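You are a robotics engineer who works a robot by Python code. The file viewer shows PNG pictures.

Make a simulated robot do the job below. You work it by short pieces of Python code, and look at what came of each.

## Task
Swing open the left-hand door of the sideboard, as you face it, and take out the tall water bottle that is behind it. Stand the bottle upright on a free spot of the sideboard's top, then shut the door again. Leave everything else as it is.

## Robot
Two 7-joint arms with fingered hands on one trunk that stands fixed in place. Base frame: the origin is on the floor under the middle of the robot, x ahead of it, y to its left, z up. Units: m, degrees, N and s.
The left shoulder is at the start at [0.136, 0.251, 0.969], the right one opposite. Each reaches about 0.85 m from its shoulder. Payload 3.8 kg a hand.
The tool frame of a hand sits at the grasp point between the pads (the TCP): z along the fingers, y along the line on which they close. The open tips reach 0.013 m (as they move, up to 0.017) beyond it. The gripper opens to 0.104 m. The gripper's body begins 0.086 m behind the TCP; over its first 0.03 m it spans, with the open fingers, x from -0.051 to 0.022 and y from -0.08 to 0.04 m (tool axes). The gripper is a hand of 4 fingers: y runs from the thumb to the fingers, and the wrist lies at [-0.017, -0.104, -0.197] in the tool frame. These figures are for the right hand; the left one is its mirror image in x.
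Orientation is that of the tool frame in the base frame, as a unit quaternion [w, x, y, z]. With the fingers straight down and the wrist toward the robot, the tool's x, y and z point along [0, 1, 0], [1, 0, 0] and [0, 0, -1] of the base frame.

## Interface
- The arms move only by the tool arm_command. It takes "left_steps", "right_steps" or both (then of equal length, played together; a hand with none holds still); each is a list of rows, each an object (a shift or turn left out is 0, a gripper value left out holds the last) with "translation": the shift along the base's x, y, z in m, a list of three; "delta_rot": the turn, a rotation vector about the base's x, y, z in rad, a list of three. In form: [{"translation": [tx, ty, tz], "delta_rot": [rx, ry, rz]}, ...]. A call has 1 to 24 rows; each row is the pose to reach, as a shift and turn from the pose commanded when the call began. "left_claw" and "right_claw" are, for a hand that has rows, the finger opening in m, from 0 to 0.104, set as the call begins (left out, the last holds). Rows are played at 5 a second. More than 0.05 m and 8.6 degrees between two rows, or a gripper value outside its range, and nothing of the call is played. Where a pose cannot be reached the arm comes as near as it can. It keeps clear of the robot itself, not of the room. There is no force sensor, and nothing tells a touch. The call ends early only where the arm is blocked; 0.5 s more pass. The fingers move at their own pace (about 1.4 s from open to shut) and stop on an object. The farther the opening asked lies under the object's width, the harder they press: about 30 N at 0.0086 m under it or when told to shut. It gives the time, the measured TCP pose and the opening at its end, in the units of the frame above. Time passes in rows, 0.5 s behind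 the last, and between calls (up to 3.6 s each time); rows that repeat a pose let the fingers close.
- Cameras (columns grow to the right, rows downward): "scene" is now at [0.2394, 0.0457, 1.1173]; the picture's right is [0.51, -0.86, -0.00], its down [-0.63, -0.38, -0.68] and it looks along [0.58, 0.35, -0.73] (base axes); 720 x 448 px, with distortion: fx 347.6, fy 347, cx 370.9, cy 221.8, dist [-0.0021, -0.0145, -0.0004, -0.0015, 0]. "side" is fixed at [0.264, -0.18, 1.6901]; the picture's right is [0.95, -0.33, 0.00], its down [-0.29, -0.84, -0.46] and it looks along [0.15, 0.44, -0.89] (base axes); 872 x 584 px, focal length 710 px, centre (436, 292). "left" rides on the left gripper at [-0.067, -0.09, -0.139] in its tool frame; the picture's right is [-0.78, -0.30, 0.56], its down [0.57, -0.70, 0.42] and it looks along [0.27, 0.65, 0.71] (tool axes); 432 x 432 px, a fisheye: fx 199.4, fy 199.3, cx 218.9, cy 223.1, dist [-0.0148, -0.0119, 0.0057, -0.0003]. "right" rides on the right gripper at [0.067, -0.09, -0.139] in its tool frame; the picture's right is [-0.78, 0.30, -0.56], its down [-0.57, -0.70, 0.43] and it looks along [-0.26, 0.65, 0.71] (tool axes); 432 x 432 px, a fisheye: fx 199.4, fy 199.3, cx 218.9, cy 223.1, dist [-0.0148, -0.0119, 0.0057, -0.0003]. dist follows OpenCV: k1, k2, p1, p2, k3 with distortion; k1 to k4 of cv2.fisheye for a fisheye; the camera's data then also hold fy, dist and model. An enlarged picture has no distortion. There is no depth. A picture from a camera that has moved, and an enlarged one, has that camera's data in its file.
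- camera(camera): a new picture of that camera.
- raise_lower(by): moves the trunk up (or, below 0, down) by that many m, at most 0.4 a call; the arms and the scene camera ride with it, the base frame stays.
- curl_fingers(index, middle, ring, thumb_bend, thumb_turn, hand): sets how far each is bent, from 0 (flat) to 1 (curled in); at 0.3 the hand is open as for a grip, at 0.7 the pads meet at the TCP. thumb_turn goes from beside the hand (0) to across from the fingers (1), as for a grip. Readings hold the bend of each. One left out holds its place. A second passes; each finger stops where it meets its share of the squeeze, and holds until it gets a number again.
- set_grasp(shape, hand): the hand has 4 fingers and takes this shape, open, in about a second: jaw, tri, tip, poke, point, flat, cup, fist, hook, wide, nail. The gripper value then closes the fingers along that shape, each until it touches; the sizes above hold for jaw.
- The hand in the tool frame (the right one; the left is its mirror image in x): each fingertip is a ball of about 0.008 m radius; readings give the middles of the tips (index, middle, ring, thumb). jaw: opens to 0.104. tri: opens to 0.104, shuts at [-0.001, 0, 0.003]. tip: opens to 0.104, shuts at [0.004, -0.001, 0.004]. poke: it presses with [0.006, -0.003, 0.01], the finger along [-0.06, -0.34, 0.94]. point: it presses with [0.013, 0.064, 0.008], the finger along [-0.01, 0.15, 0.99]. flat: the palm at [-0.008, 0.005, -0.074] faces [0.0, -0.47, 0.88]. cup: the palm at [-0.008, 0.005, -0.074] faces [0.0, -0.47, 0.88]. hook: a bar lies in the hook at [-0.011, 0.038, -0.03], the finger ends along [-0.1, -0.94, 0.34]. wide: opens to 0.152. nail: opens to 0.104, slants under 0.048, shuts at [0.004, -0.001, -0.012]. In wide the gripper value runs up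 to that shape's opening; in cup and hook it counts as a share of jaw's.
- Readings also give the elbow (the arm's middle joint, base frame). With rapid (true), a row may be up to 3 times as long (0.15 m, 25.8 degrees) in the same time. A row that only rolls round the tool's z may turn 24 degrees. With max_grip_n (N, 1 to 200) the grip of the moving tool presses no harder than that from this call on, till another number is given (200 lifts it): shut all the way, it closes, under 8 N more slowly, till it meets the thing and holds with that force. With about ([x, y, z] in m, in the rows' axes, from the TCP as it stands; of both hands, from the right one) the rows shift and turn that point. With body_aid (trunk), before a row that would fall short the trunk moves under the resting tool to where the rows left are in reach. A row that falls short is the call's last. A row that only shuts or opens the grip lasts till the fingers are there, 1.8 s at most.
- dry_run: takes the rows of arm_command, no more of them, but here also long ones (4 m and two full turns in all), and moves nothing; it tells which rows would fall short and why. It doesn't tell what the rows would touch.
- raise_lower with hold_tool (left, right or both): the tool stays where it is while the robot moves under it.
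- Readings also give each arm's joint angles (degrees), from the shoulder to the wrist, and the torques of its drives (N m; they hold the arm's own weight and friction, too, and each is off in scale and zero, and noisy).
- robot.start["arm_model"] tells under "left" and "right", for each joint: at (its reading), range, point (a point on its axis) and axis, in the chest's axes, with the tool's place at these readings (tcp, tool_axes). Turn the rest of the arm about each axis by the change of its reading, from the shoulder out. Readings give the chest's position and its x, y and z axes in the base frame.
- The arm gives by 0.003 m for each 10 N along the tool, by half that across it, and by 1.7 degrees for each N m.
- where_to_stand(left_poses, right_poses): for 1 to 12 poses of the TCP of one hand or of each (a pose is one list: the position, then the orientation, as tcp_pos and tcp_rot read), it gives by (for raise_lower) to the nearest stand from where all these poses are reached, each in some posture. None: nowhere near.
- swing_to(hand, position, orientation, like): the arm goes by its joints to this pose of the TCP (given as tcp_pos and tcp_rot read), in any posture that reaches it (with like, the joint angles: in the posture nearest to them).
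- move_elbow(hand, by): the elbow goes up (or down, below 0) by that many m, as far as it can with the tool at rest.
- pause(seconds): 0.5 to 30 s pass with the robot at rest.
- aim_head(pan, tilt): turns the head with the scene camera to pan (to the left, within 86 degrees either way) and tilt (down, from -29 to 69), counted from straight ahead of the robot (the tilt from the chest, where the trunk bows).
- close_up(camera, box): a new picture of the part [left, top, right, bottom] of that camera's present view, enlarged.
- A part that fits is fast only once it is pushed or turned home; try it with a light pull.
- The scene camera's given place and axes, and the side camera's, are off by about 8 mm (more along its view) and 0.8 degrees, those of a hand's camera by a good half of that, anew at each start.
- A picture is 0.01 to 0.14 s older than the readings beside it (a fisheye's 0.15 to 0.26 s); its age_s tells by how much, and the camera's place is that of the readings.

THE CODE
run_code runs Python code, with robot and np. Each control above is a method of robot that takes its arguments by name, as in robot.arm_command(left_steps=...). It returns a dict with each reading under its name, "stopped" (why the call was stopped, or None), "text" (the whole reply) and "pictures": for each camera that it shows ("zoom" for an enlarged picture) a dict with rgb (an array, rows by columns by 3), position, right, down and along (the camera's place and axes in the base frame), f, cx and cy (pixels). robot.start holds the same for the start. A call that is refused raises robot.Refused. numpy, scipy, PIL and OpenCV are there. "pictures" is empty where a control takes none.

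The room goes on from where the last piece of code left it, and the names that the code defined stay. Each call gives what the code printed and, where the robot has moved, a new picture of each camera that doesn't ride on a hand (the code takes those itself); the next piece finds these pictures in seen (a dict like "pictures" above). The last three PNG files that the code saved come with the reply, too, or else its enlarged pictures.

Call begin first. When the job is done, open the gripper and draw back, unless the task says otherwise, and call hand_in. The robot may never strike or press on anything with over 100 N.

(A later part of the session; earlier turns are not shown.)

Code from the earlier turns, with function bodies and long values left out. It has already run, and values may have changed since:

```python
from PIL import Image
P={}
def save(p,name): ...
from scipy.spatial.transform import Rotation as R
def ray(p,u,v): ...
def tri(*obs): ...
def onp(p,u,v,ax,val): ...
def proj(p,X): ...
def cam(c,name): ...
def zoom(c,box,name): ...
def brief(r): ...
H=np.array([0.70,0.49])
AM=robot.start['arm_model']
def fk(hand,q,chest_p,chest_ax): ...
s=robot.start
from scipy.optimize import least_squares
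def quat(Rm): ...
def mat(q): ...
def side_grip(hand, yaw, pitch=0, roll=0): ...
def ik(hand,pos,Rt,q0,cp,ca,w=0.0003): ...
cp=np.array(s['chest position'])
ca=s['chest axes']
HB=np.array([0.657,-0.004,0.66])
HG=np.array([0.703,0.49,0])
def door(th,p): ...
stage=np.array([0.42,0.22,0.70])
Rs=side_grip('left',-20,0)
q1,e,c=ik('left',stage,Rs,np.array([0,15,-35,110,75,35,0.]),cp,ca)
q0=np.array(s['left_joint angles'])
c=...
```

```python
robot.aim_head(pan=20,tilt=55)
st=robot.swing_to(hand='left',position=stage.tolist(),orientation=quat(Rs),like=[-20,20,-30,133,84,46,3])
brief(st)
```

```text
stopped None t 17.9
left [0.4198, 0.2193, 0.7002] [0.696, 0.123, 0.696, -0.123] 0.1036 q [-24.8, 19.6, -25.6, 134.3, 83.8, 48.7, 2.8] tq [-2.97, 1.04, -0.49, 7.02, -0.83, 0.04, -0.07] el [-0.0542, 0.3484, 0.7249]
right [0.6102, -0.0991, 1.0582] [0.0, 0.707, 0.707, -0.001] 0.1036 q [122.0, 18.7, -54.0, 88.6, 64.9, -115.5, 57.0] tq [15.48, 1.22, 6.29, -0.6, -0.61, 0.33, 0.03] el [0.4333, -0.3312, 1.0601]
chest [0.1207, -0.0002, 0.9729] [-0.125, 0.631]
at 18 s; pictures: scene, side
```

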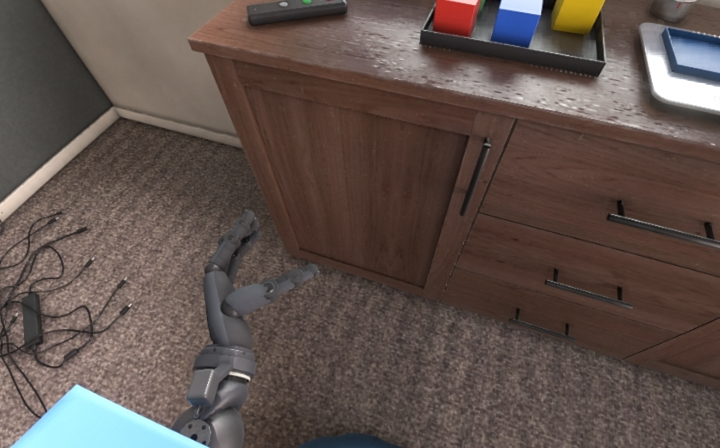

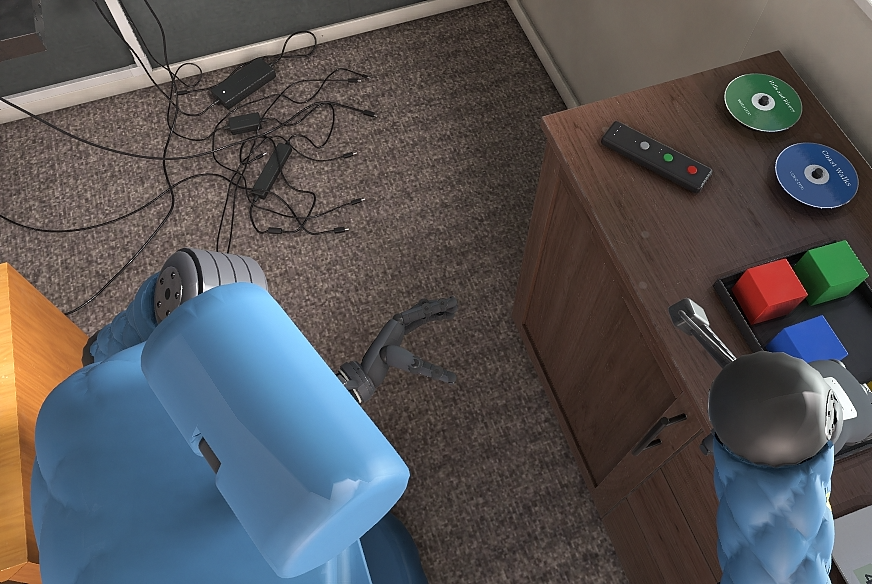

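```python
from scipy.spatial.transform import Slerp
def cur(hand): return np.array(st[hand+'_tcp_pos']),mat(st[hand+'_tcp_rot'])
CMD={h:cur(h) for h in('left','right')}
def sync(hand): CMD[hand]=cur(hand)
def interp(p0,R0,p1,R1,ds=0.03,da=6):
    ang=np.degrees(R.from_matrix(R1@R0.T).magnitude())
    n=max(1,int(np.ceil(max(np.linalg.norm(p1-p0)/ds,ang/da))))
    sl=Slerp([0,1],R.from_matrix([R0,R1]))
    return [(p0+(p1-p0)*t,sl(t).as_matrix()) for t in np.arange(1,n+1)/n]
def rows(hand,poses):
    p0,R0=CMD[hand]
    return [{'translation':(np.array(p)-p0).round(5).tolist(),'delta_rot':R.from_matrix(Rm@R0.T).as_rotvec().round(5).tolist()} for p,Rm in poses]
def play(hand,poses,claw=None,**kw):
    global st
    for i in range(0,len(poses),24):
        ch=poses[i:i+24];a={hand+'_steps':rows(hand,ch)}
        if claw is not None: a[hand+'_claw']=claw
        st=robot.arm_command(**a,**kw)
        p,Rm=cur(hand);e=np.linalg.norm(p-ch[-1][0]);ea=np.degrees(R.from_matrix(Rm@ch[-1][1].T).magnitude())
        if st['stopped'] or e>0.015 or ea>5:
            print('!! stopped',st['stopped'],'err',round(e,4),round(ea,1));print(st['text'][:600]);sync(hand);return False
        CMD[hand]=(np.array(ch[-1][0],float),ch[-1][1])
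    return True
def goto(hand,p,Rm=None,ds=0.03,da=6,claw=None,**kw):
    p0,R0=CMD[hand]
    return play(hand,interp(p0,R0,np.array(p,float),R0 if Rm is None else Rm,ds,da),claw,**kw)
def dry(hand,poses):
    r=robot.dry_run(**{hand+'_steps':rows(hand,poses)});print(r['text'])
def big(c,name,k=2):
    p=robot.camera(camera=c)['pictures'][c];P[name]=p
    Image.fromarray(p['rgb']).resize((432*k,432*k),Image.LANCZOS).save(name+'.png');return p
Rg=side_grip('left',-15,0)
pre=HB-0.08*Rg[:,2]
dry('left',[(pre,Rg),(HB+0.008*Rg[:,2],Rg)]+[(door(th,HB+0.008*Rg[:,2]),side_grip('left',-15-th,0)) for th in range(5,95,5)])
goto('left',pre,Rg,claw=0.055);brief(st)
big('left','l1')
print(proj('l1',[[0.657,-0.004,0.747],[0.657,-0.004,0.575]])*2)
```

```text
every row is in reach
left fingertips at the last pose, as now bent (base frame): [[0.263, 0.511, 0.672], [0.264, 0.51, 0.649], [0.265, 0.514, 0.625], [0.149, 0.544, 0.66]]
stopped None t 20.6
left [0.5802, 0.0184, 0.6591] [0.701, 0.094, 0.701, -0.092] 0.0544 q [22.8, -3.3, -53.1, 88.8, 92.6, 75.0, -4.4] tq [6.15, -5.49, -0.29, 6.68, -0.98, -0.24, -0.01] el [0.1829, 0.2087, 0.649]
right [0.6109, -0.0993, 1.0572] [0.0, 0.707, 0.707, -0.001] 0.1036 q [121.9, 18.8, -54.0, 88.8, 64.9, -115.5, 57.1] tq [15.91, 1.02, 6.17, -0.72, -0.68, 0.32, 0.06] el [0.4348, -0.3291, 1.0619]
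chest [0.1208, -0.0005, 0.9733] [-0.125, 0.631]
[[635.17480615 477.78885972]
 [408.32422527 617.25485828]]
at 21 s; pictures: scene, side, l1.png
```

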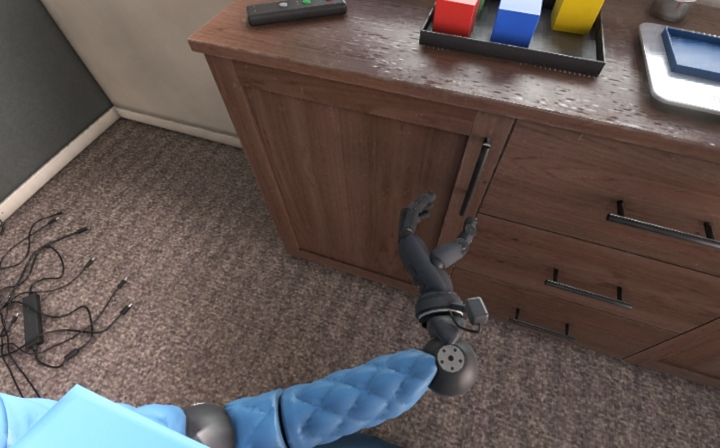

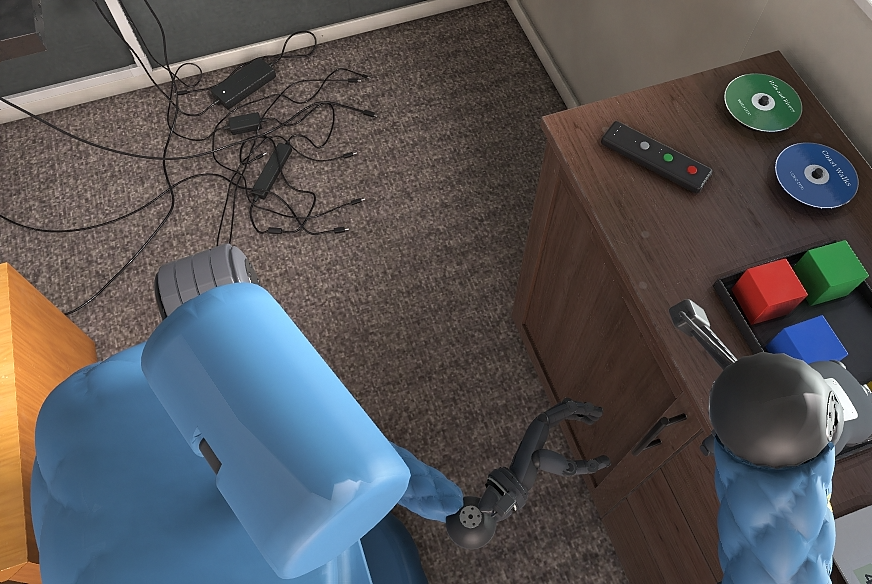

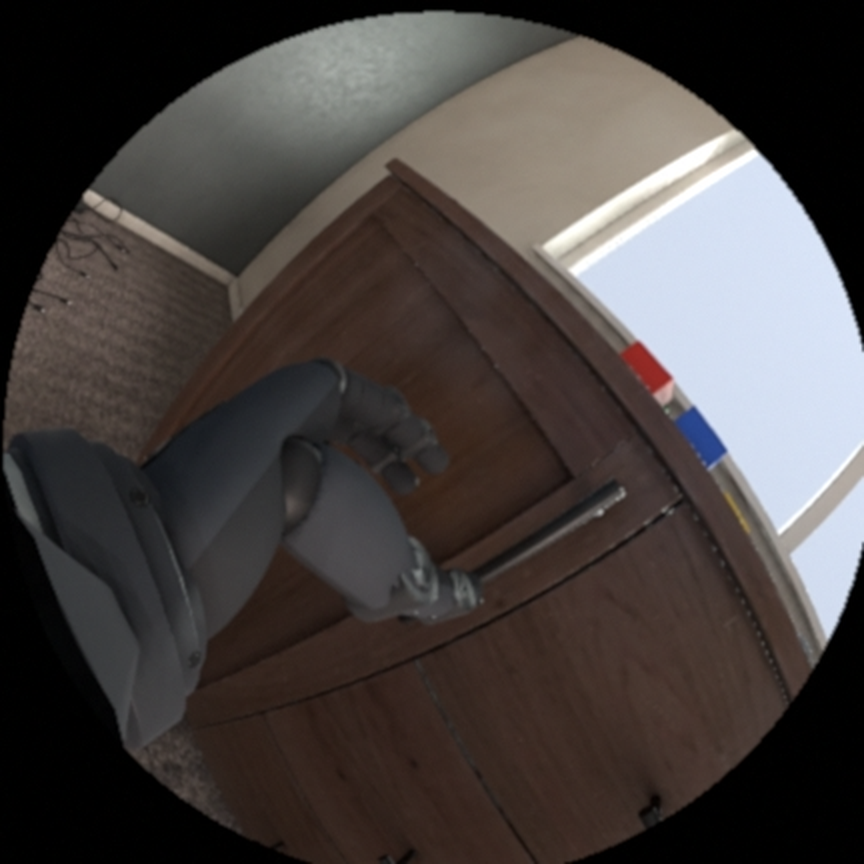

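```python
from PIL import ImageDraw
def tips(hand):
    p,Rm=cur(hand);return np.array(st[hand+'_fingertips'])@Rm.T+p
def mark(name,pts,out=None,r=4):
    im=Image.fromarray(P[name]['rgb']).copy();d=ImageDraw.Draw(im)
    for u,v in proj(name,pts): d.ellipse([u-r,v-r,u+r,v+r],outline=(255,0,0))
    im.save((out or name)+'.png')
print(tri(('z0',453,222),('z1',356,155),('l1',620/2,488/2)))
print(tri(('z0',453,222),('l1',620/2,488/2)),tri(('z1',356,155),('l1',620/2,488/2)))
print('panel corner',tri(('z0',494,140),('z1',301,126),('l1',575/2,479/2)))
print('drawer gap',tri(('z0',440,396),('z1',371,350),('l1',418/2,659/2)))
zoom('side',[540,380,700,490],'z4');zoom('scene',[380,130,540,240],'z5')
pts=np.vstack([tips('left'),[[0.657,-0.004,0.747],[0.657,-0.004,0.575]]])
mark('z4',pts);mark('z5',pts)
```

```text
(array([ 0.662 , -0.0032,  0.7379]), [0.0023, 0.0031, 0.0015])
(array([ 0.6602, -0.0029,  0.7364]), [0.0003, 0.0003]) (array([ 0.6675, -0.0032,  0.7368]), [0.0008, 0.0008])
panel corner (array([0.7018, 0.0256, 0.7171]), [0.0026, 0.0036, 0.0017])
drawer gap (array([ 0.7003, -0.0351,  0.539 ]), [0.0007, 0.0018, 0.0014])
at 21 s; pictures: z4.png, z5.png
```

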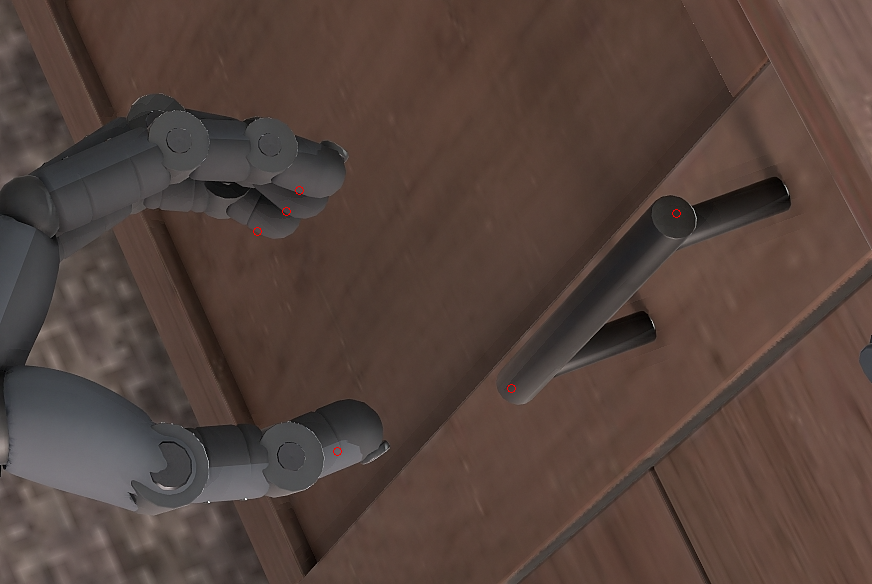

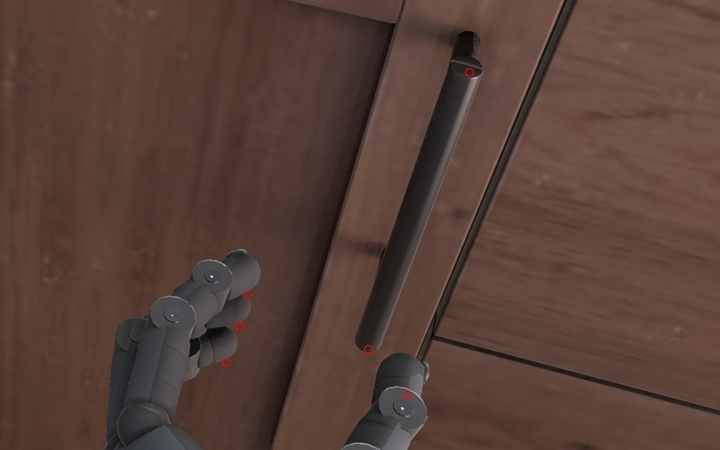

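```python
T=tips('left');print(T)
a=tri(('z4',319,168),('z5',241,271));b=tri(('z4',355,428),('z5',400,374));print(a,b)
off=((T[0]-a[0])+(T[3]-b[0]))/2;print('off',off)
print(tri(('z4',673,216),('z5',467,67))[0]+off, tri(('z4',517,385),('z5',369,341))[0]+off,tri(('z4',783,194),('z5',467,38))[0]+off)
```

```text
[[ 0.59286849  0.05110119  0.66869644]
 [ 0.5934633   0.05141586  0.64769745]
 [ 0.58947612  0.05317378  0.62720082]
 [ 0.57462268 -0.01759031  0.65889702]]
(array([0.5998, 0.0552, 0.6733]), [0.0011, 0.0011]) (array([ 0.5814, -0.0131,  0.6613]), [0.0005, 0.0005])
off [-0.00685441 -0.00429456 -0.00350327]
[ 0.64854559 -0.00779456  0.74609673] [ 0.65094559 -0.00799456  0.57639673] [ 0.68714559 -0.00749456  0.72649673]
at 21 s; pictures: none, as the robot has not moved
```

```python
print(proj('l1',T)*2)
HB=np.array([0.652,-0.007,0.655])
goto('left',HB-0.03*Rg[:,2],Rg,ds=0.015);brief(st)
zoom('side',[590,385,700,470],'z4');zoom('scene',[420,130,520,230],'z5');big('left','l2')
T=tips('left')
pts=np.vstack([T,[[0.652,-0.007,0.747],[0.652,-0.007,0.575]]])
mark('z4',pts);mark('z5',pts);print(proj('l2',pts)*2)
```

```text
[[436.37590022 456.69626629]
 [405.01482444 479.50535366]
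 [370.70466793 496.6731706 ]
 [469.87775318 594.81116547]]
stopped None t 21.9
left [0.6237, 0.0028, 0.6549] [0.702, 0.094, 0.7, -0.092] 0.0544 q [33.4, -4.6, -57.2, 78.3, 100.2, 78.6, -0.5] tq [8.35, -5.82, 0.59, 6.46, -1.0, -0.19, -0.08] el [0.2358, 0.2019, 0.6669]
right [0.6109, -0.0993, 1.0572] [0.0, 0.707, 0.707, -0.001] 0.1036 q [121.9, 18.8, -54.0, 88.9, 64.9, -115.5, 57.2] tq [16.38, 1.06, 6.21, -0.62, -0.65, 0.36, 0.11] el [0.4348, -0.3291, 1.0619]
chest [0.1209, -0.0006, 0.9735] [-0.125, 0.631]
[[437.30395212 455.40134256]
 [405.88662392 478.36949599]
 [371.49934829 495.65516141]
 [470.9622455  593.79436929]
 [629.49455854 433.89625758]
 [361.98740371 605.85158419]]
at 22 s; pictures: scene, side, l2.png, z4.png, z5.png
```

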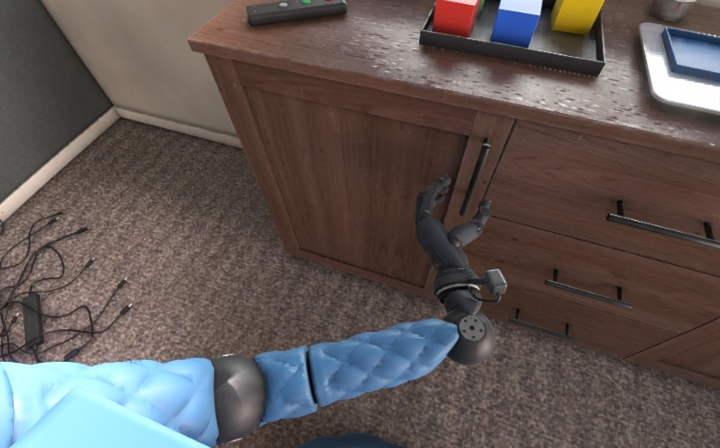

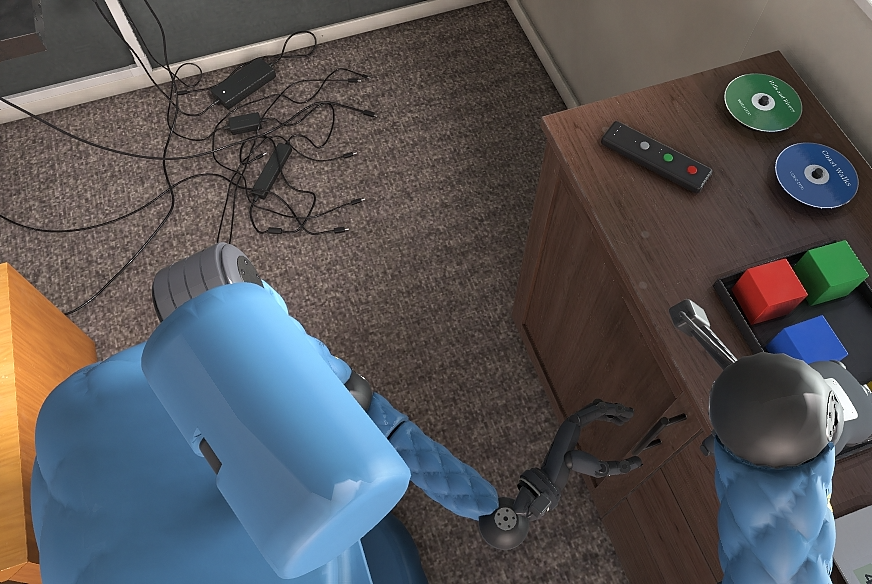

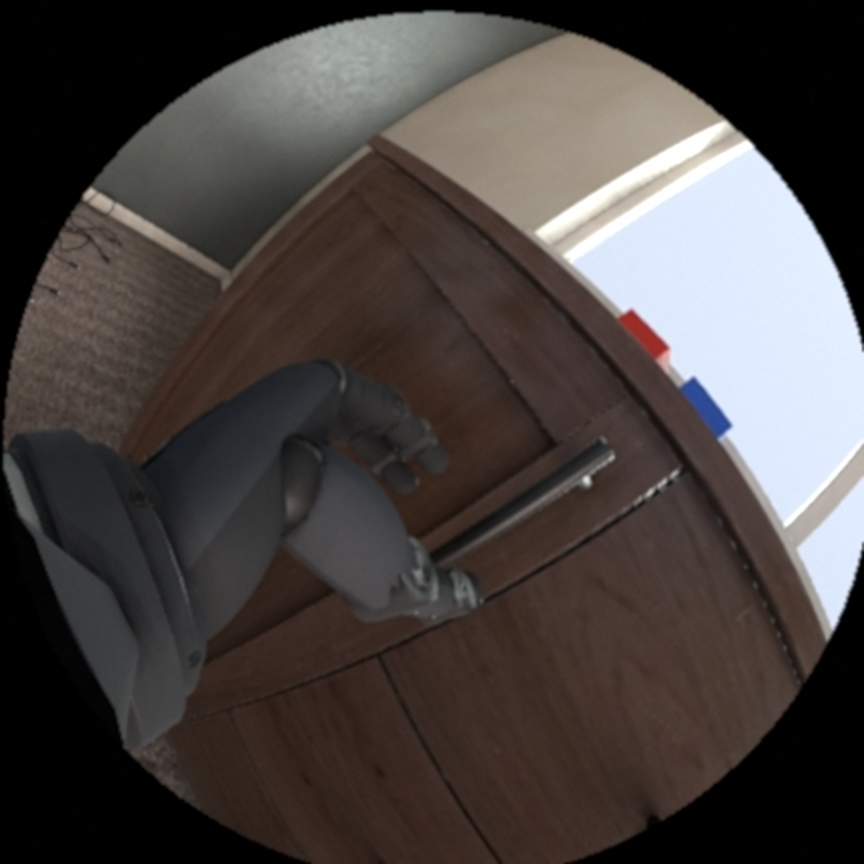

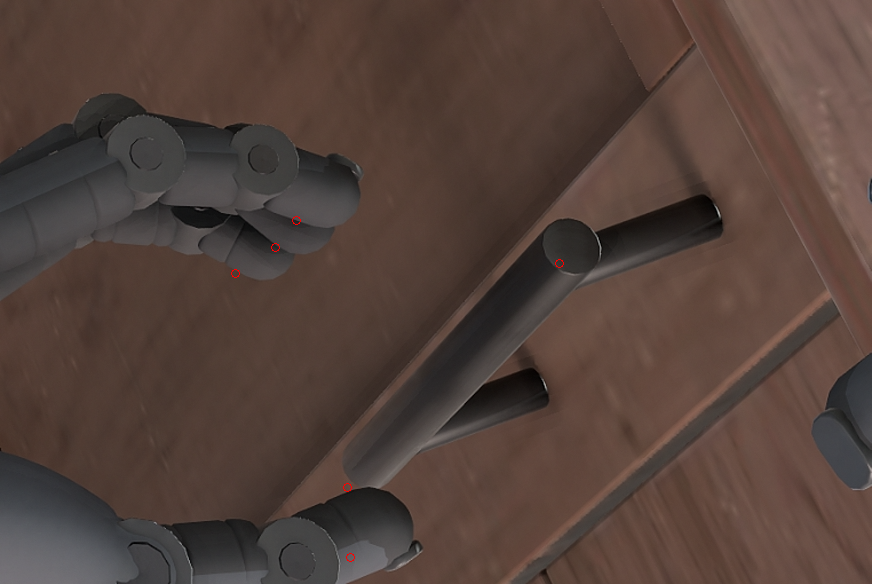

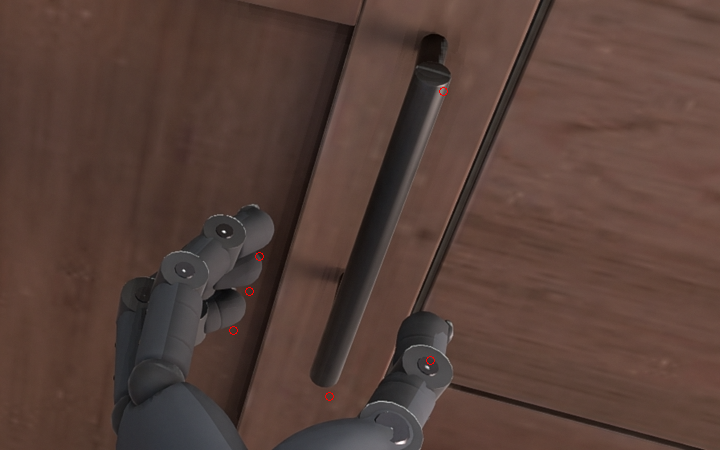

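```python
print(tri(('l1',620/2,488/2),('l2',608/2,447/2)),tri(('l1',575/2,479/2),('l2',556/2,445/2)))
goto('left',[0.660,-0.008,0.655],Rg,ds=0.012,claw=0.045);brief(st)
zoom('side',[590,385,700,470],'z4');zoom('scene',[420,130,520,230],'z5');big('left','l3')
```

```text
(array([ 0.6695, -0.0021,  0.7366]), [0.0003, 0.0003]) (array([0.7049, 0.0262, 0.7144]), [0.0009, 0.0009])
stopped None t 23.0
left [0.6593, -0.0048, 0.6542] [0.702, 0.094, 0.7, -0.092] 0.045 q [42.3, -5.5, -61.8, 70.0, 107.8, 80.9, 3.3] tq [10.12, -5.57, 1.13, 6.16, -0.99, -0.03, -0.06] el [0.2804, 0.1947, 0.6857]
right [0.6109, -0.0994, 1.0574] [0.0, 0.707, 0.707, -0.001] 0.1036 q [122.0, 18.8, -53.9, 88.9, 64.9, -115.6, 57.2] tq [16.35, 0.42, 6.1, -0.57, -0.62, 0.32, 0.07] el [0.4348, -0.3291, 1.0619]
chest [0.1212, -0.0006, 0.9732] [-0.125, 0.631]
at 23 s; pictures: scene, side, z4.png, z5.png, l3.png
```

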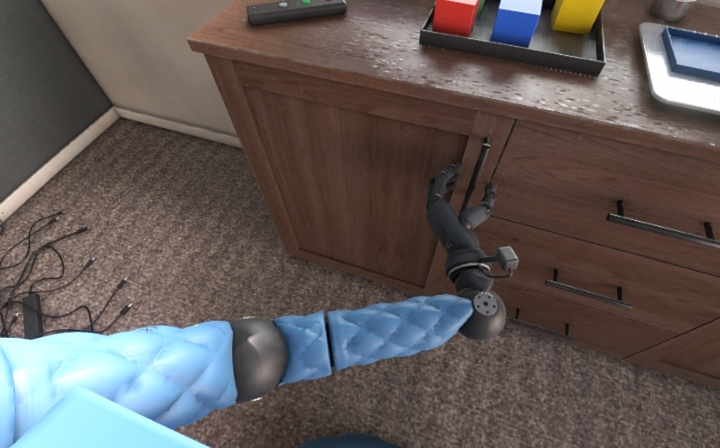

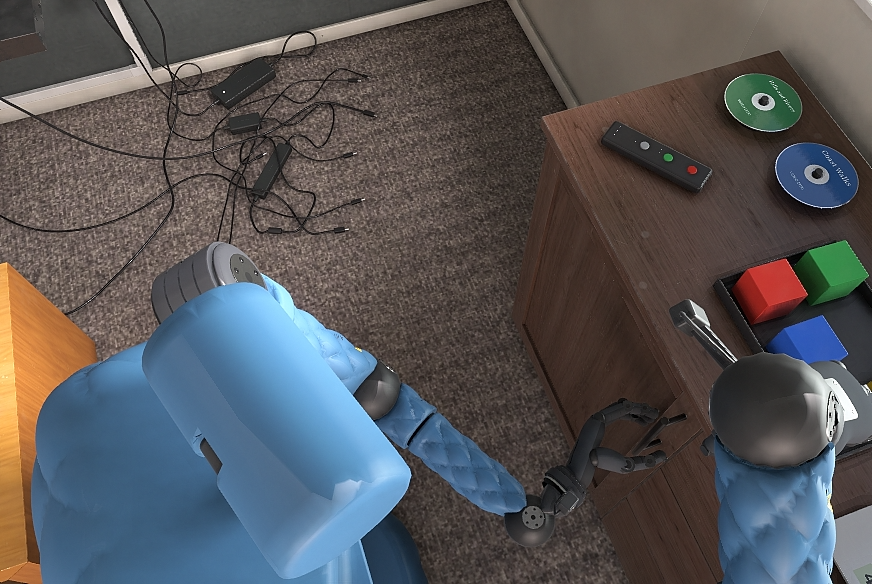

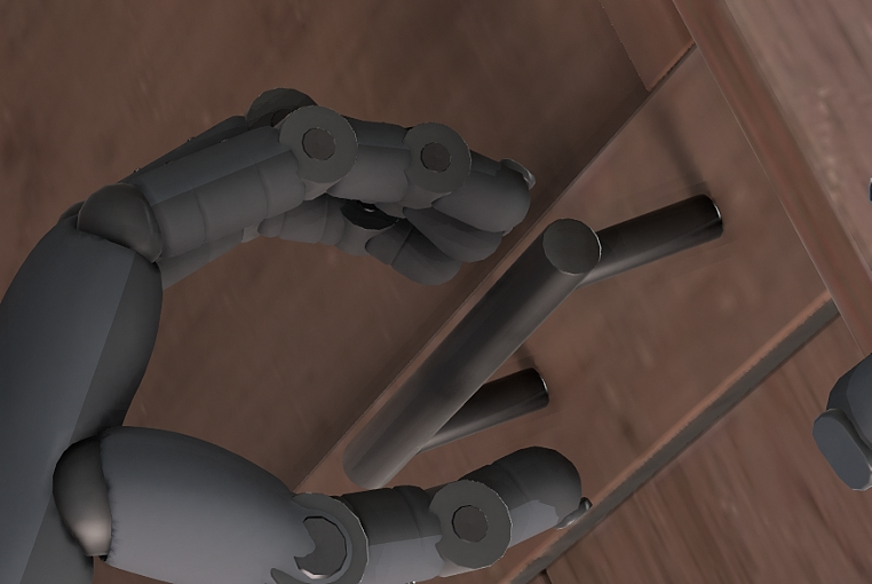

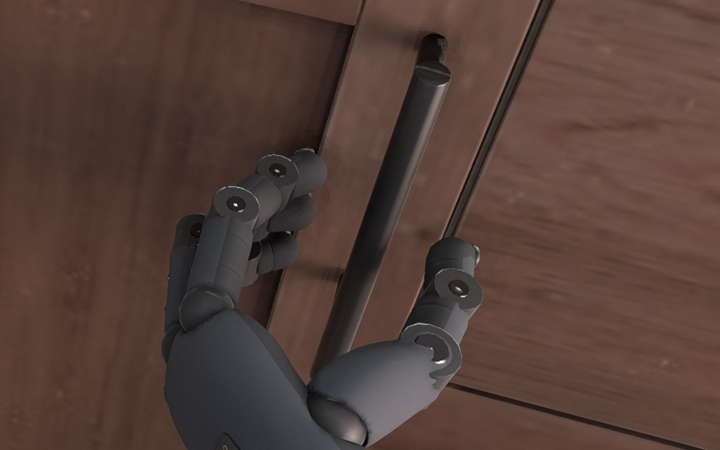

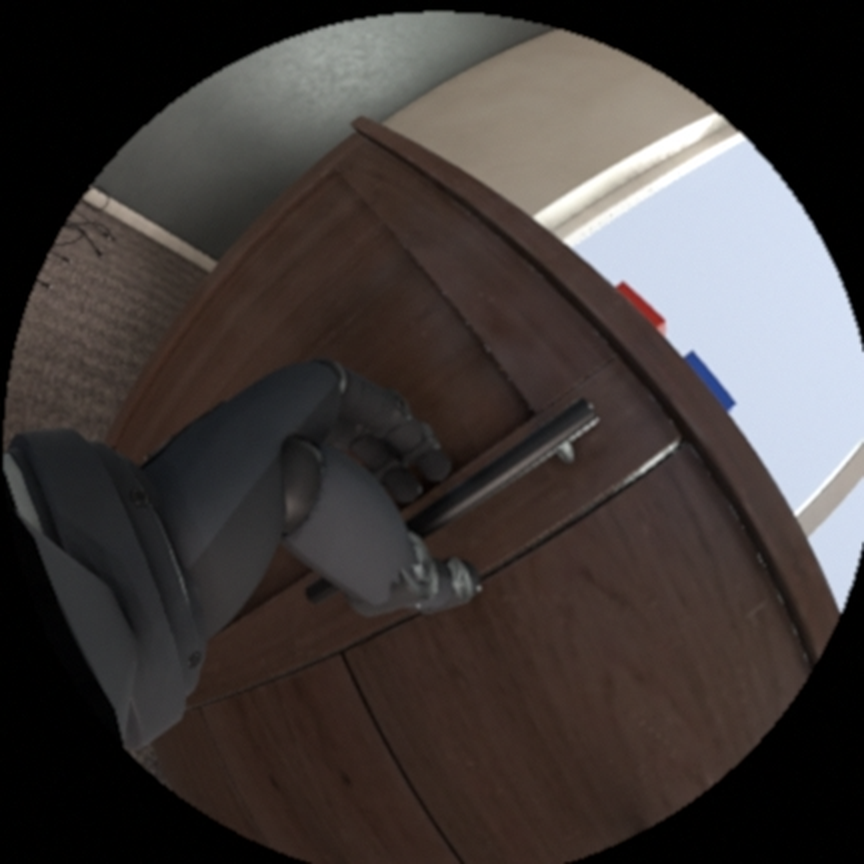

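```python
G0=np.array([0.660,-0.007,0.655])
play('left',[(G0,Rg)]*3,claw=0.0,max_grip_n=25);brief(st);print(st['left_fingertips'])
zoom('side',[590,385,700,470],'z4')
HG=np.array([0.70,0.488,0])
def dpose(th): return door(th,G0),R.from_euler('z',-th,degrees=True).as_matrix()@Rg
play('left',[dpose(t) for t in (0.5,1,2,3,4,5,6,7,8)]);brief(st);print(st['left_fingertips'],CMD['left'][0])
zoom('side',[540,360,700,480],'z6')
```

```text
stopped None t 25.3
left [0.6612, -0.0096, 0.6552] [0.702, 0.093, 0.7, -0.092] 0.0006 q [43.5, -5.6, -63.3, 69.2, 109.4, 82.1, 4.0] tq [10.48, -3.39, 2.97, 4.52, -0.94, 1.48, 0.06] el [0.2854, 0.1915, 0.6908]
right [0.6114, -0.101, 1.0561] [-0.001, 0.707, 0.707, -0.001] 0.1036 q [121.9, 18.8, -54.0, 88.9, 64.9, -115.5, 57.2] tq [16.2, 0.46, 6.47, -0.51, -0.66, 0.34, 0.07] el [0.4348, -0.3291, 1.0619]
chest [0.1218, -0.0011, 0.9736] [-0.125, 0.631]
[[-0.0074, 0.0021, 0.0027], [0.0113, 0.0009, 0.0014], [0.0284, 0.0009, 0.0002], [0.0008, -0.0081, 0.001]]
stopped None t 27.6
left [0.5911, 0.0002, 0.6549] [0.692, 0.142, 0.693, -0.142] 0.0001 q [38.4, 6.5, -71.7, 89.5, 111.0, 84.3, 0.2] tq [9.42, -0.35, 4.61, 5.41, -1.48, 1.79, 0.19] el [0.2582, 0.2608, 0.6701]
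right [0.6115, -0.101, 1.056] [-0.001, 0.707, 0.707, -0.001] 0.1036 q [122.0, 18.7, -53.9, 88.8, 64.9, -115.6, 57.1] tq [16.23, 0.81, 6.17, -0.56, -0.66, 0.34, 0.02] el [0.4348, -0.3291, 1.0619]
chest [0.1217, 0.0, 0.9748] [-0.125, 0.631]
[[-0.0073, 0.0007, 0.0026], [0.0113, 0.0009, 0.0014], [0.0292, 0.0006, 0.0006], [0.001, -0.0075, 0.0024]] [0.59149859 0.00338423 0.655     ]
at 28 s; pictures: scene, side, z4.png, z6.png
```

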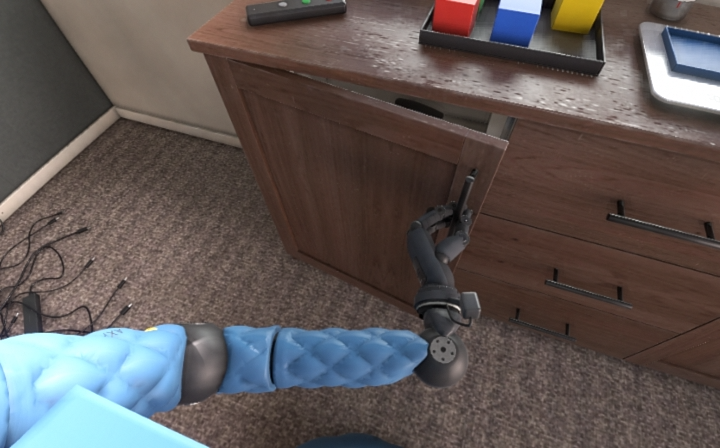

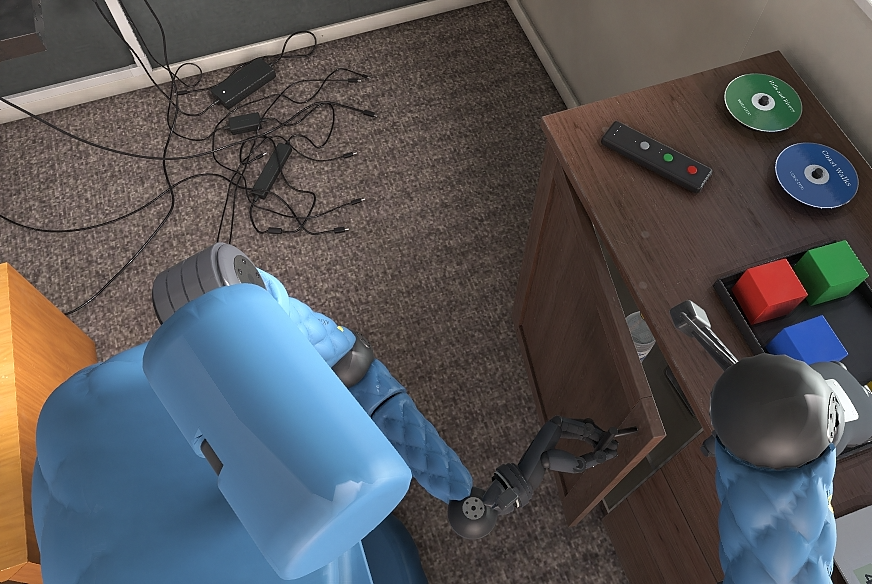

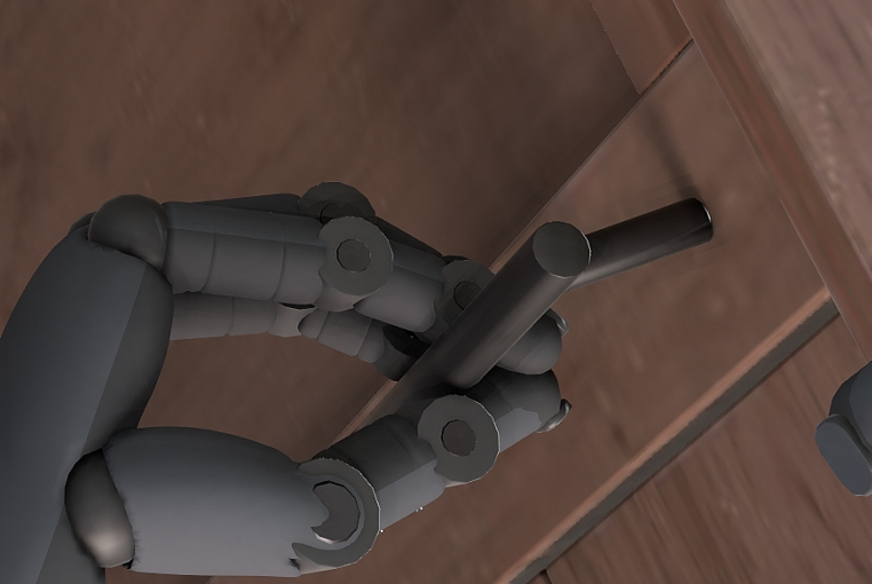

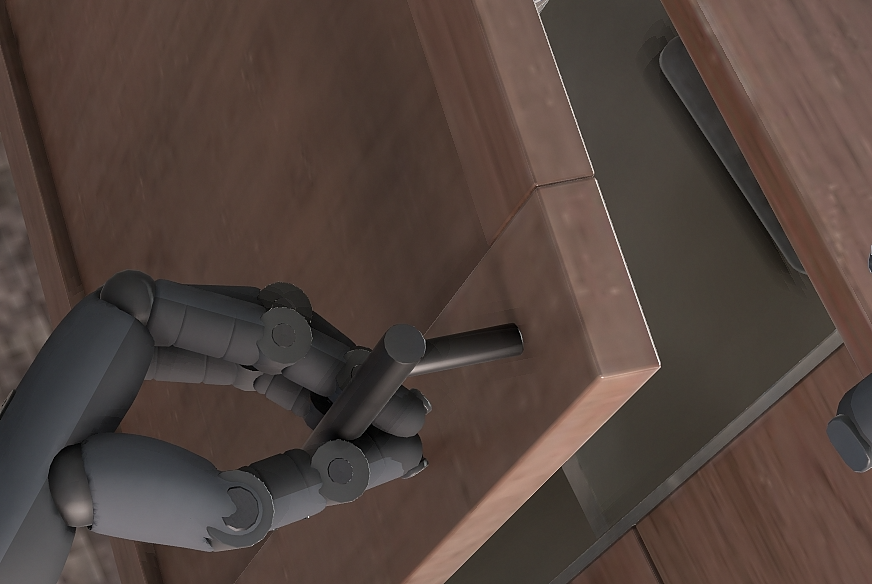

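```python
G0=np.array([0.660,-0.011,0.655])
def swing(a,b,step=1.5):
    n=int(np.ceil(abs(b-a)/step))
    ok=play('left',[dpose(t) for t in np.linspace(a,b,n+1)[1:]])
    p,Rm=cur('left');e=R.from_euler('z',b,degrees=True).apply(p-dpose(b)[0])
    print(b,'err door frame',e.round(4),'tq',st['left_joint torques'],'q',st['left_joint angles'],'el',st['left_elbow'],'open',st['left_opening'],'tips y',[t[1] for t in st['left_fingertips']])
    return ok
swing(8,16);swing(16,25)
zoom('side',[440,330,640,480],'z6')
```

```text
16 err door frame [ 0.0002 -0.0026  0.0007] tq [5.96, 0.33, 3.6, 4.44, -0.73, 1.24, 0.03] q [32.6, 17.1, -76.7, 104.3, 108.0, 82.9, -0.7] el [0.2246, 0.3176, 0.6641] open 0.0001 tips y [0.0012, 0.0009, -0.003, -0.0065]
25 err door frame [ 0.0013 -0.0029  0.0005] tq [5.12, 5.15, 4.93, 3.12, -0.25, 2.39, 0.1] q [28.7, 30.9, -83.7, 117.1, 103.4, 80.7, 2.9] el [0.1905, 0.3937, 0.6847] open 0.0001 tips y [0.0012, 0.0009, -0.003, -0.007]
at 31 s; pictures: scene, side, z6.png
```

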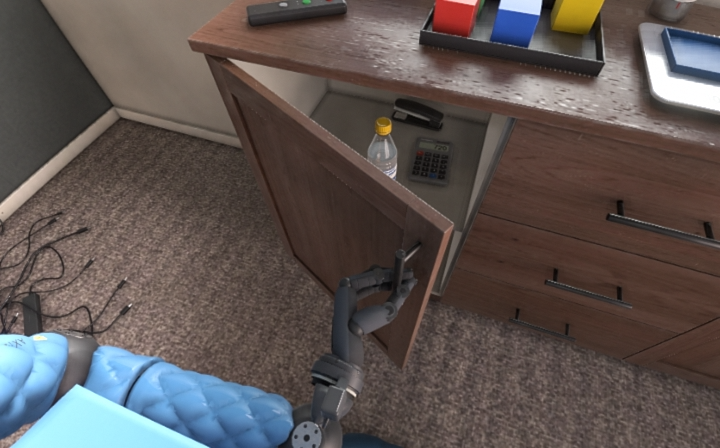

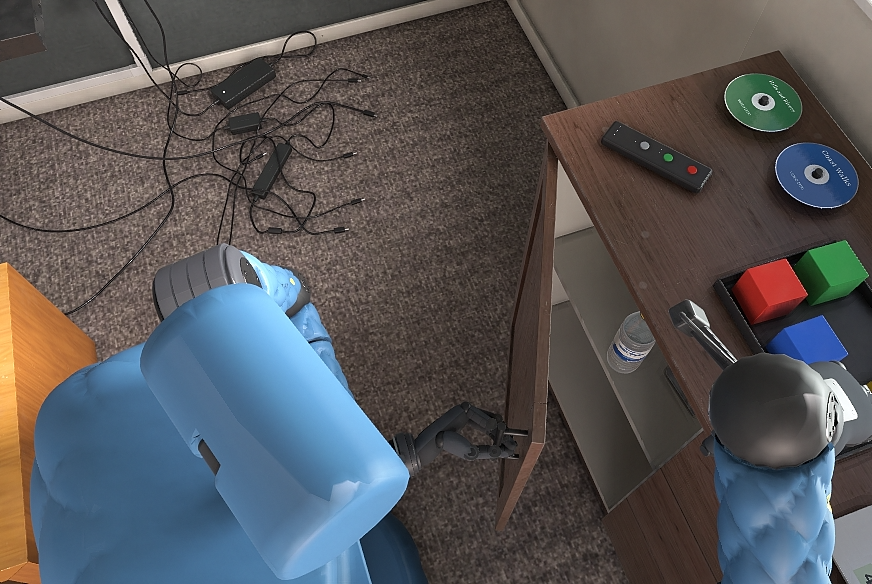

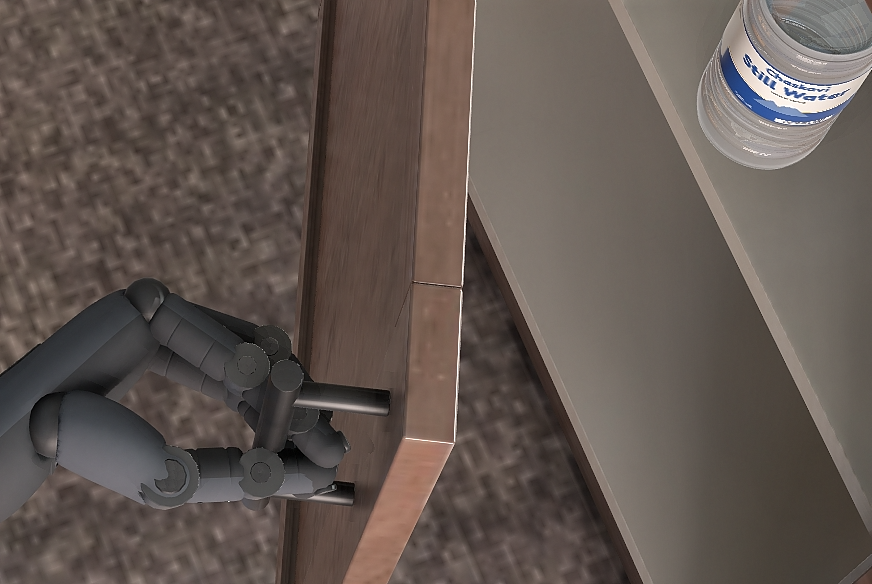

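```python
HG=np.array([0.690,0.488,0]);G0=np.array([0.660,-0.013,0.655])
LOG=[]
def adapt(angles):
    global G0
    for a,b in zip(angles[:-1],angles[1:]):
        ok=swing(a,b)
        t6=st['left_joint torques'][5]
        LOG.append((b,cur('left')[0],t6))
        if not ok or abs(t6)>4.5: print('halt');return False
        G0=G0+np.array([0,-np.clip(t6*0.0015,-0.004,0.004),0])
    print(G0);return True
adapt([25,30,36,42,48])
```

```text
30 err door frame [-0.0023  0.0026  0.0006] tq [3.33, 2.91, 1.64, 5.25, -0.9, 0.35, -0.01] q [26.0, 38.5, -86.8, 122.1, 98.7, 78.6, 6.4] el [0.1744, 0.4299, 0.7021] open 0.0001 tips y [0.0012, 0.0009, -0.003, -0.0064]
36 err door frame [-0.0001  0.0026  0.0002] tq [2.27, 3.91, 0.6, 5.54, -0.85, -0.17, -0.15] q [24.6, 48.4, -91.8, 126.0, 92.1, 76.5, 13.0] el [0.1622, 0.474, 0.733] open 0.0001 tips y [0.0028, -0.0001, -0.0024, -0.0056]
42 err door frame [-0.0011  0.0006  0.0006] tq [1.46, 5.55, 0.08, 5.83, -1.18, 0.34, -0.02] q [22.8, 58.7, -95.6, 127.7, 83.7, 74.1, 22.1] el [0.1489, 0.511, 0.778] open 0.0001 tips y [0.0028, -0.0001, -0.0024, -0.0056]
48 err door frame [-0.0001  0.0011  0.0004] tq [0.35, 7.91, -0.67, 4.8, -1.02, -0.07, -0.14] q [21.8, 68.2, -98.9, 126.3, 73.8, 73.3, 33.3] el [0.1406, 0.5414, 0.8225] open 0.0001 tips y [0.0025, -0.0001, -0.0024, -0.0056]
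[ 0.66     -0.013675  0.655   ]
at 36 s; pictures: scene, side
```

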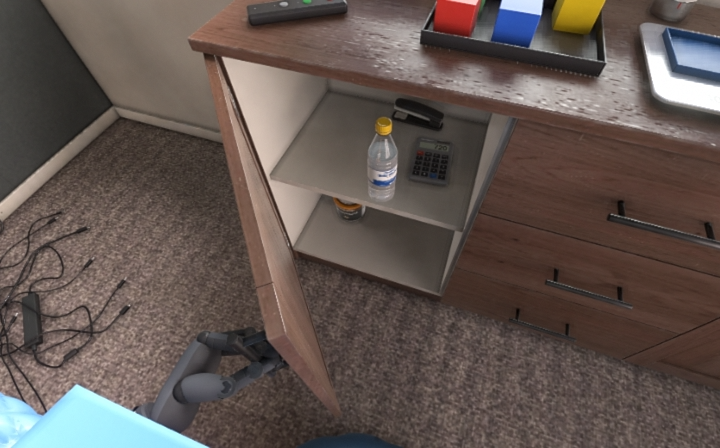

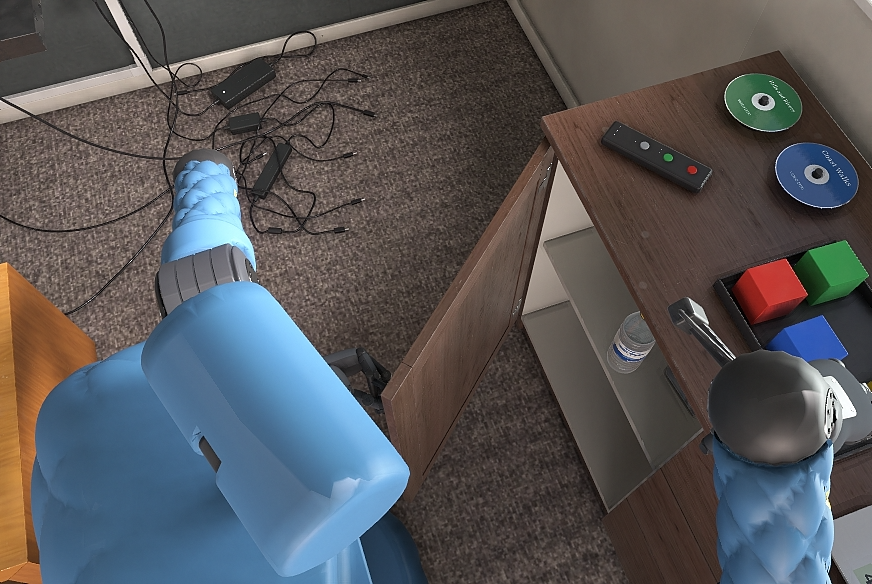

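```python
adapt([48,53,58,64,70])
robot.aim_head(pan=35,tilt=55)
```

```text
53 err door frame [-0.0008  0.0017 -0.0009] tq [-1.26, 9.08, -1.59, 3.07, -0.69, -0.17, -0.19] q [21.3, 75.2, -100.9, 123.5, 65.6, 73.8, 43.6] el [0.1365, 0.5557, 0.857] open 0.0001 tips y [0.0025, -0.0001, -0.0042, -0.0056]
58 err door frame [-0.0023  0.0018  0.0008] tq [-0.73, 9.54, -1.33, 3.34, -0.93, 0.04, -0.19] q [20.9, 81.2, -102.0, 119.0, 57.3, 75.9, 53.4] el [0.1375, 0.5652, 0.8898] open 0.0001 tips y [0.0025, -0.0001, -0.0042, -0.0056]
64 err door frame [-0.0016  0.0005 -0.0017] tq [-0.18, 11.57, -0.91, 2.19, -0.54, 0.48, -0.1] q [20.7, 86.3, -102.2, 111.8, 48.9, 79.9, 64.5] el [0.1331, 0.5696, 0.9175] open 0.0001 tips y [0.0025, -0.0001, -0.0042, -0.0056]
70 err door frame [-0.0003  0.0018 -0.0003] tq [-2.12, 12.14, -2.34, 0.67, -0.87, -0.09, -0.27] q [20.6, 88.9, -101.4, 102.3, 41.6, 85.8, 74.4] el [0.1313, 0.5724, 0.9335] open 0.0001 tips y [0.0031, -0.0001, -0.0026, -0.0045]
[ 0.66     -0.014065  0.655   ]
at 42 s; pictures: scene, side
```

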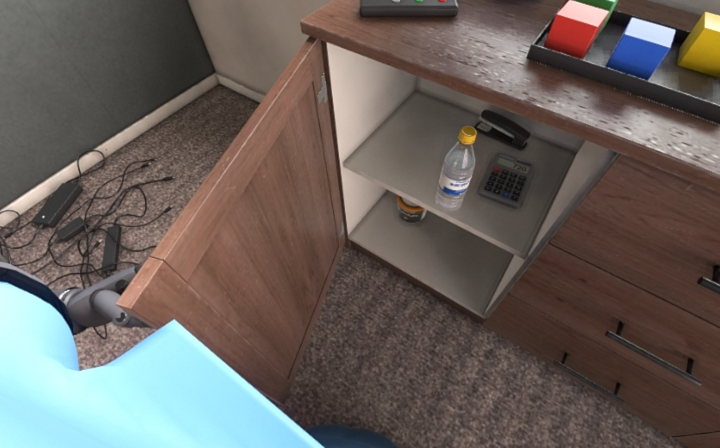

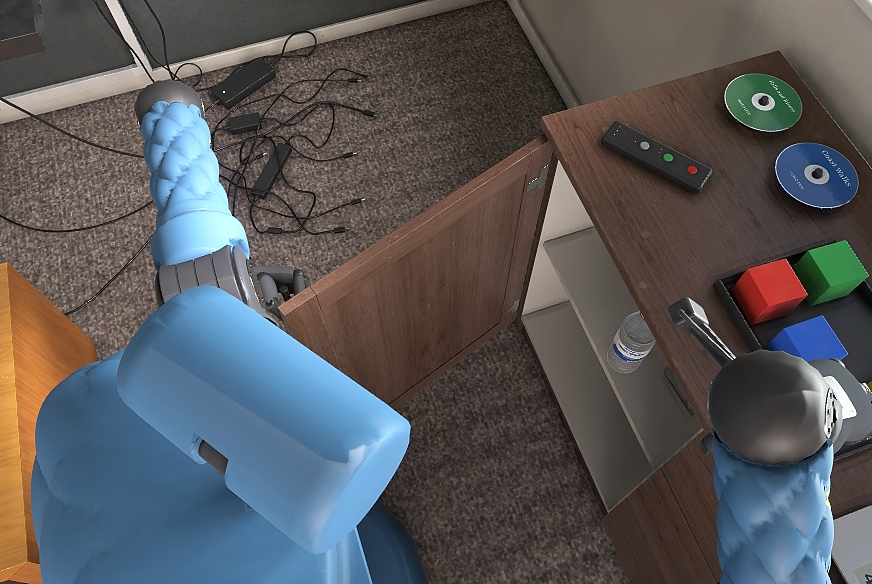

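```python
cam('scene','s7');cam('side','side7')
zoom('scene',[390,100,560,230],'z7');zoom('side',[570,285,720,400],'z8');big('right','r1')
```

```text
at 42 s; pictures: z7.png, z8.png, r1.png
```

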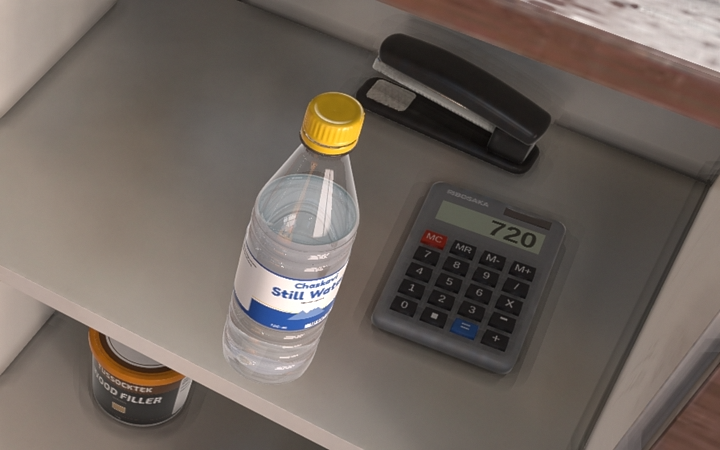

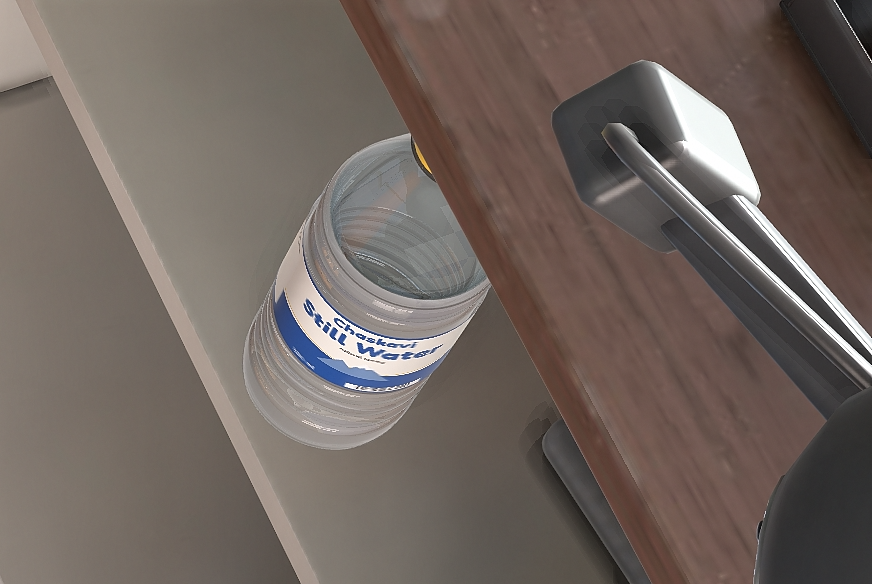

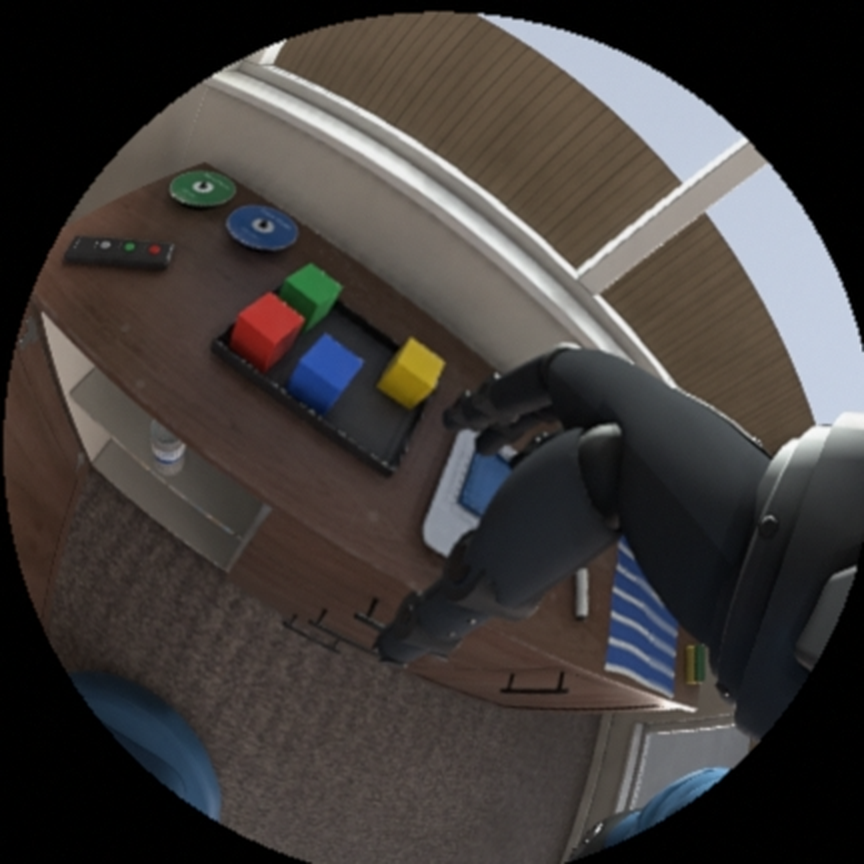

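```python
print('label St',tri(('z7',276,292),('z8',310,310)))
print('label r/mount',tri(('z7',300,311),('z8',330,357)))
print('shelf L',tri(('s7',344,164),('side7',545,243)),'shelf R',tri(('s7',526,257),('side7',654,468)))
print('base',tri(('z7',269,346),('z8',328,368)))
print('water',tri(('z7',305,210),('z8',408,218)))
print('calc corner',tri(('z7',376,322),('z8',547,440)))
b=tri(('z7',269,346),('z8',328,368))[0]
print('cap',onp('z7',335,108,0,b[0]))
o,d=ray('z7',237,268);o2,d2=ray('z7',345,283);print('diam',np.linalg.norm(d-d2)*np.linalg.norm(b+[0,0,.08]-o))
o,d=ray('z7',306,108);o2,d2=ray('z7',364,116);print('cap diam',np.linalg.norm(d-d2)*np.linalg.norm(b+[0,0,.2]-o))
```

```text
label St (array([0.7351, 0.1862, 0.5323]), [0.0027, 0.0027])
label r/mount (array([0.7369, 0.1693, 0.5244]), [0.0018, 0.0018])
shelf L (array([0.7329, 0.4845, 0.4221]), [0.0032, 0.0032]) shelf R (array([ 0.7251, -0.0188,  0.4398]), [0.0009, 0.0009])
base (array([0.7678, 0.1903, 0.4417]), [0.002, 0.002])
water (array([0.7616, 0.1906, 0.5804]), [0.0024, 0.0024])
calc corner (array([0.8321, 0.1381, 0.4407]), [0.0018, 0.0018])
cap [0.7678 0.1943 0.6553]
diam 0.06928894865918228
cap diam 0.03231527602299757
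at 42 s; pictures: none, as the robot has not moved
```

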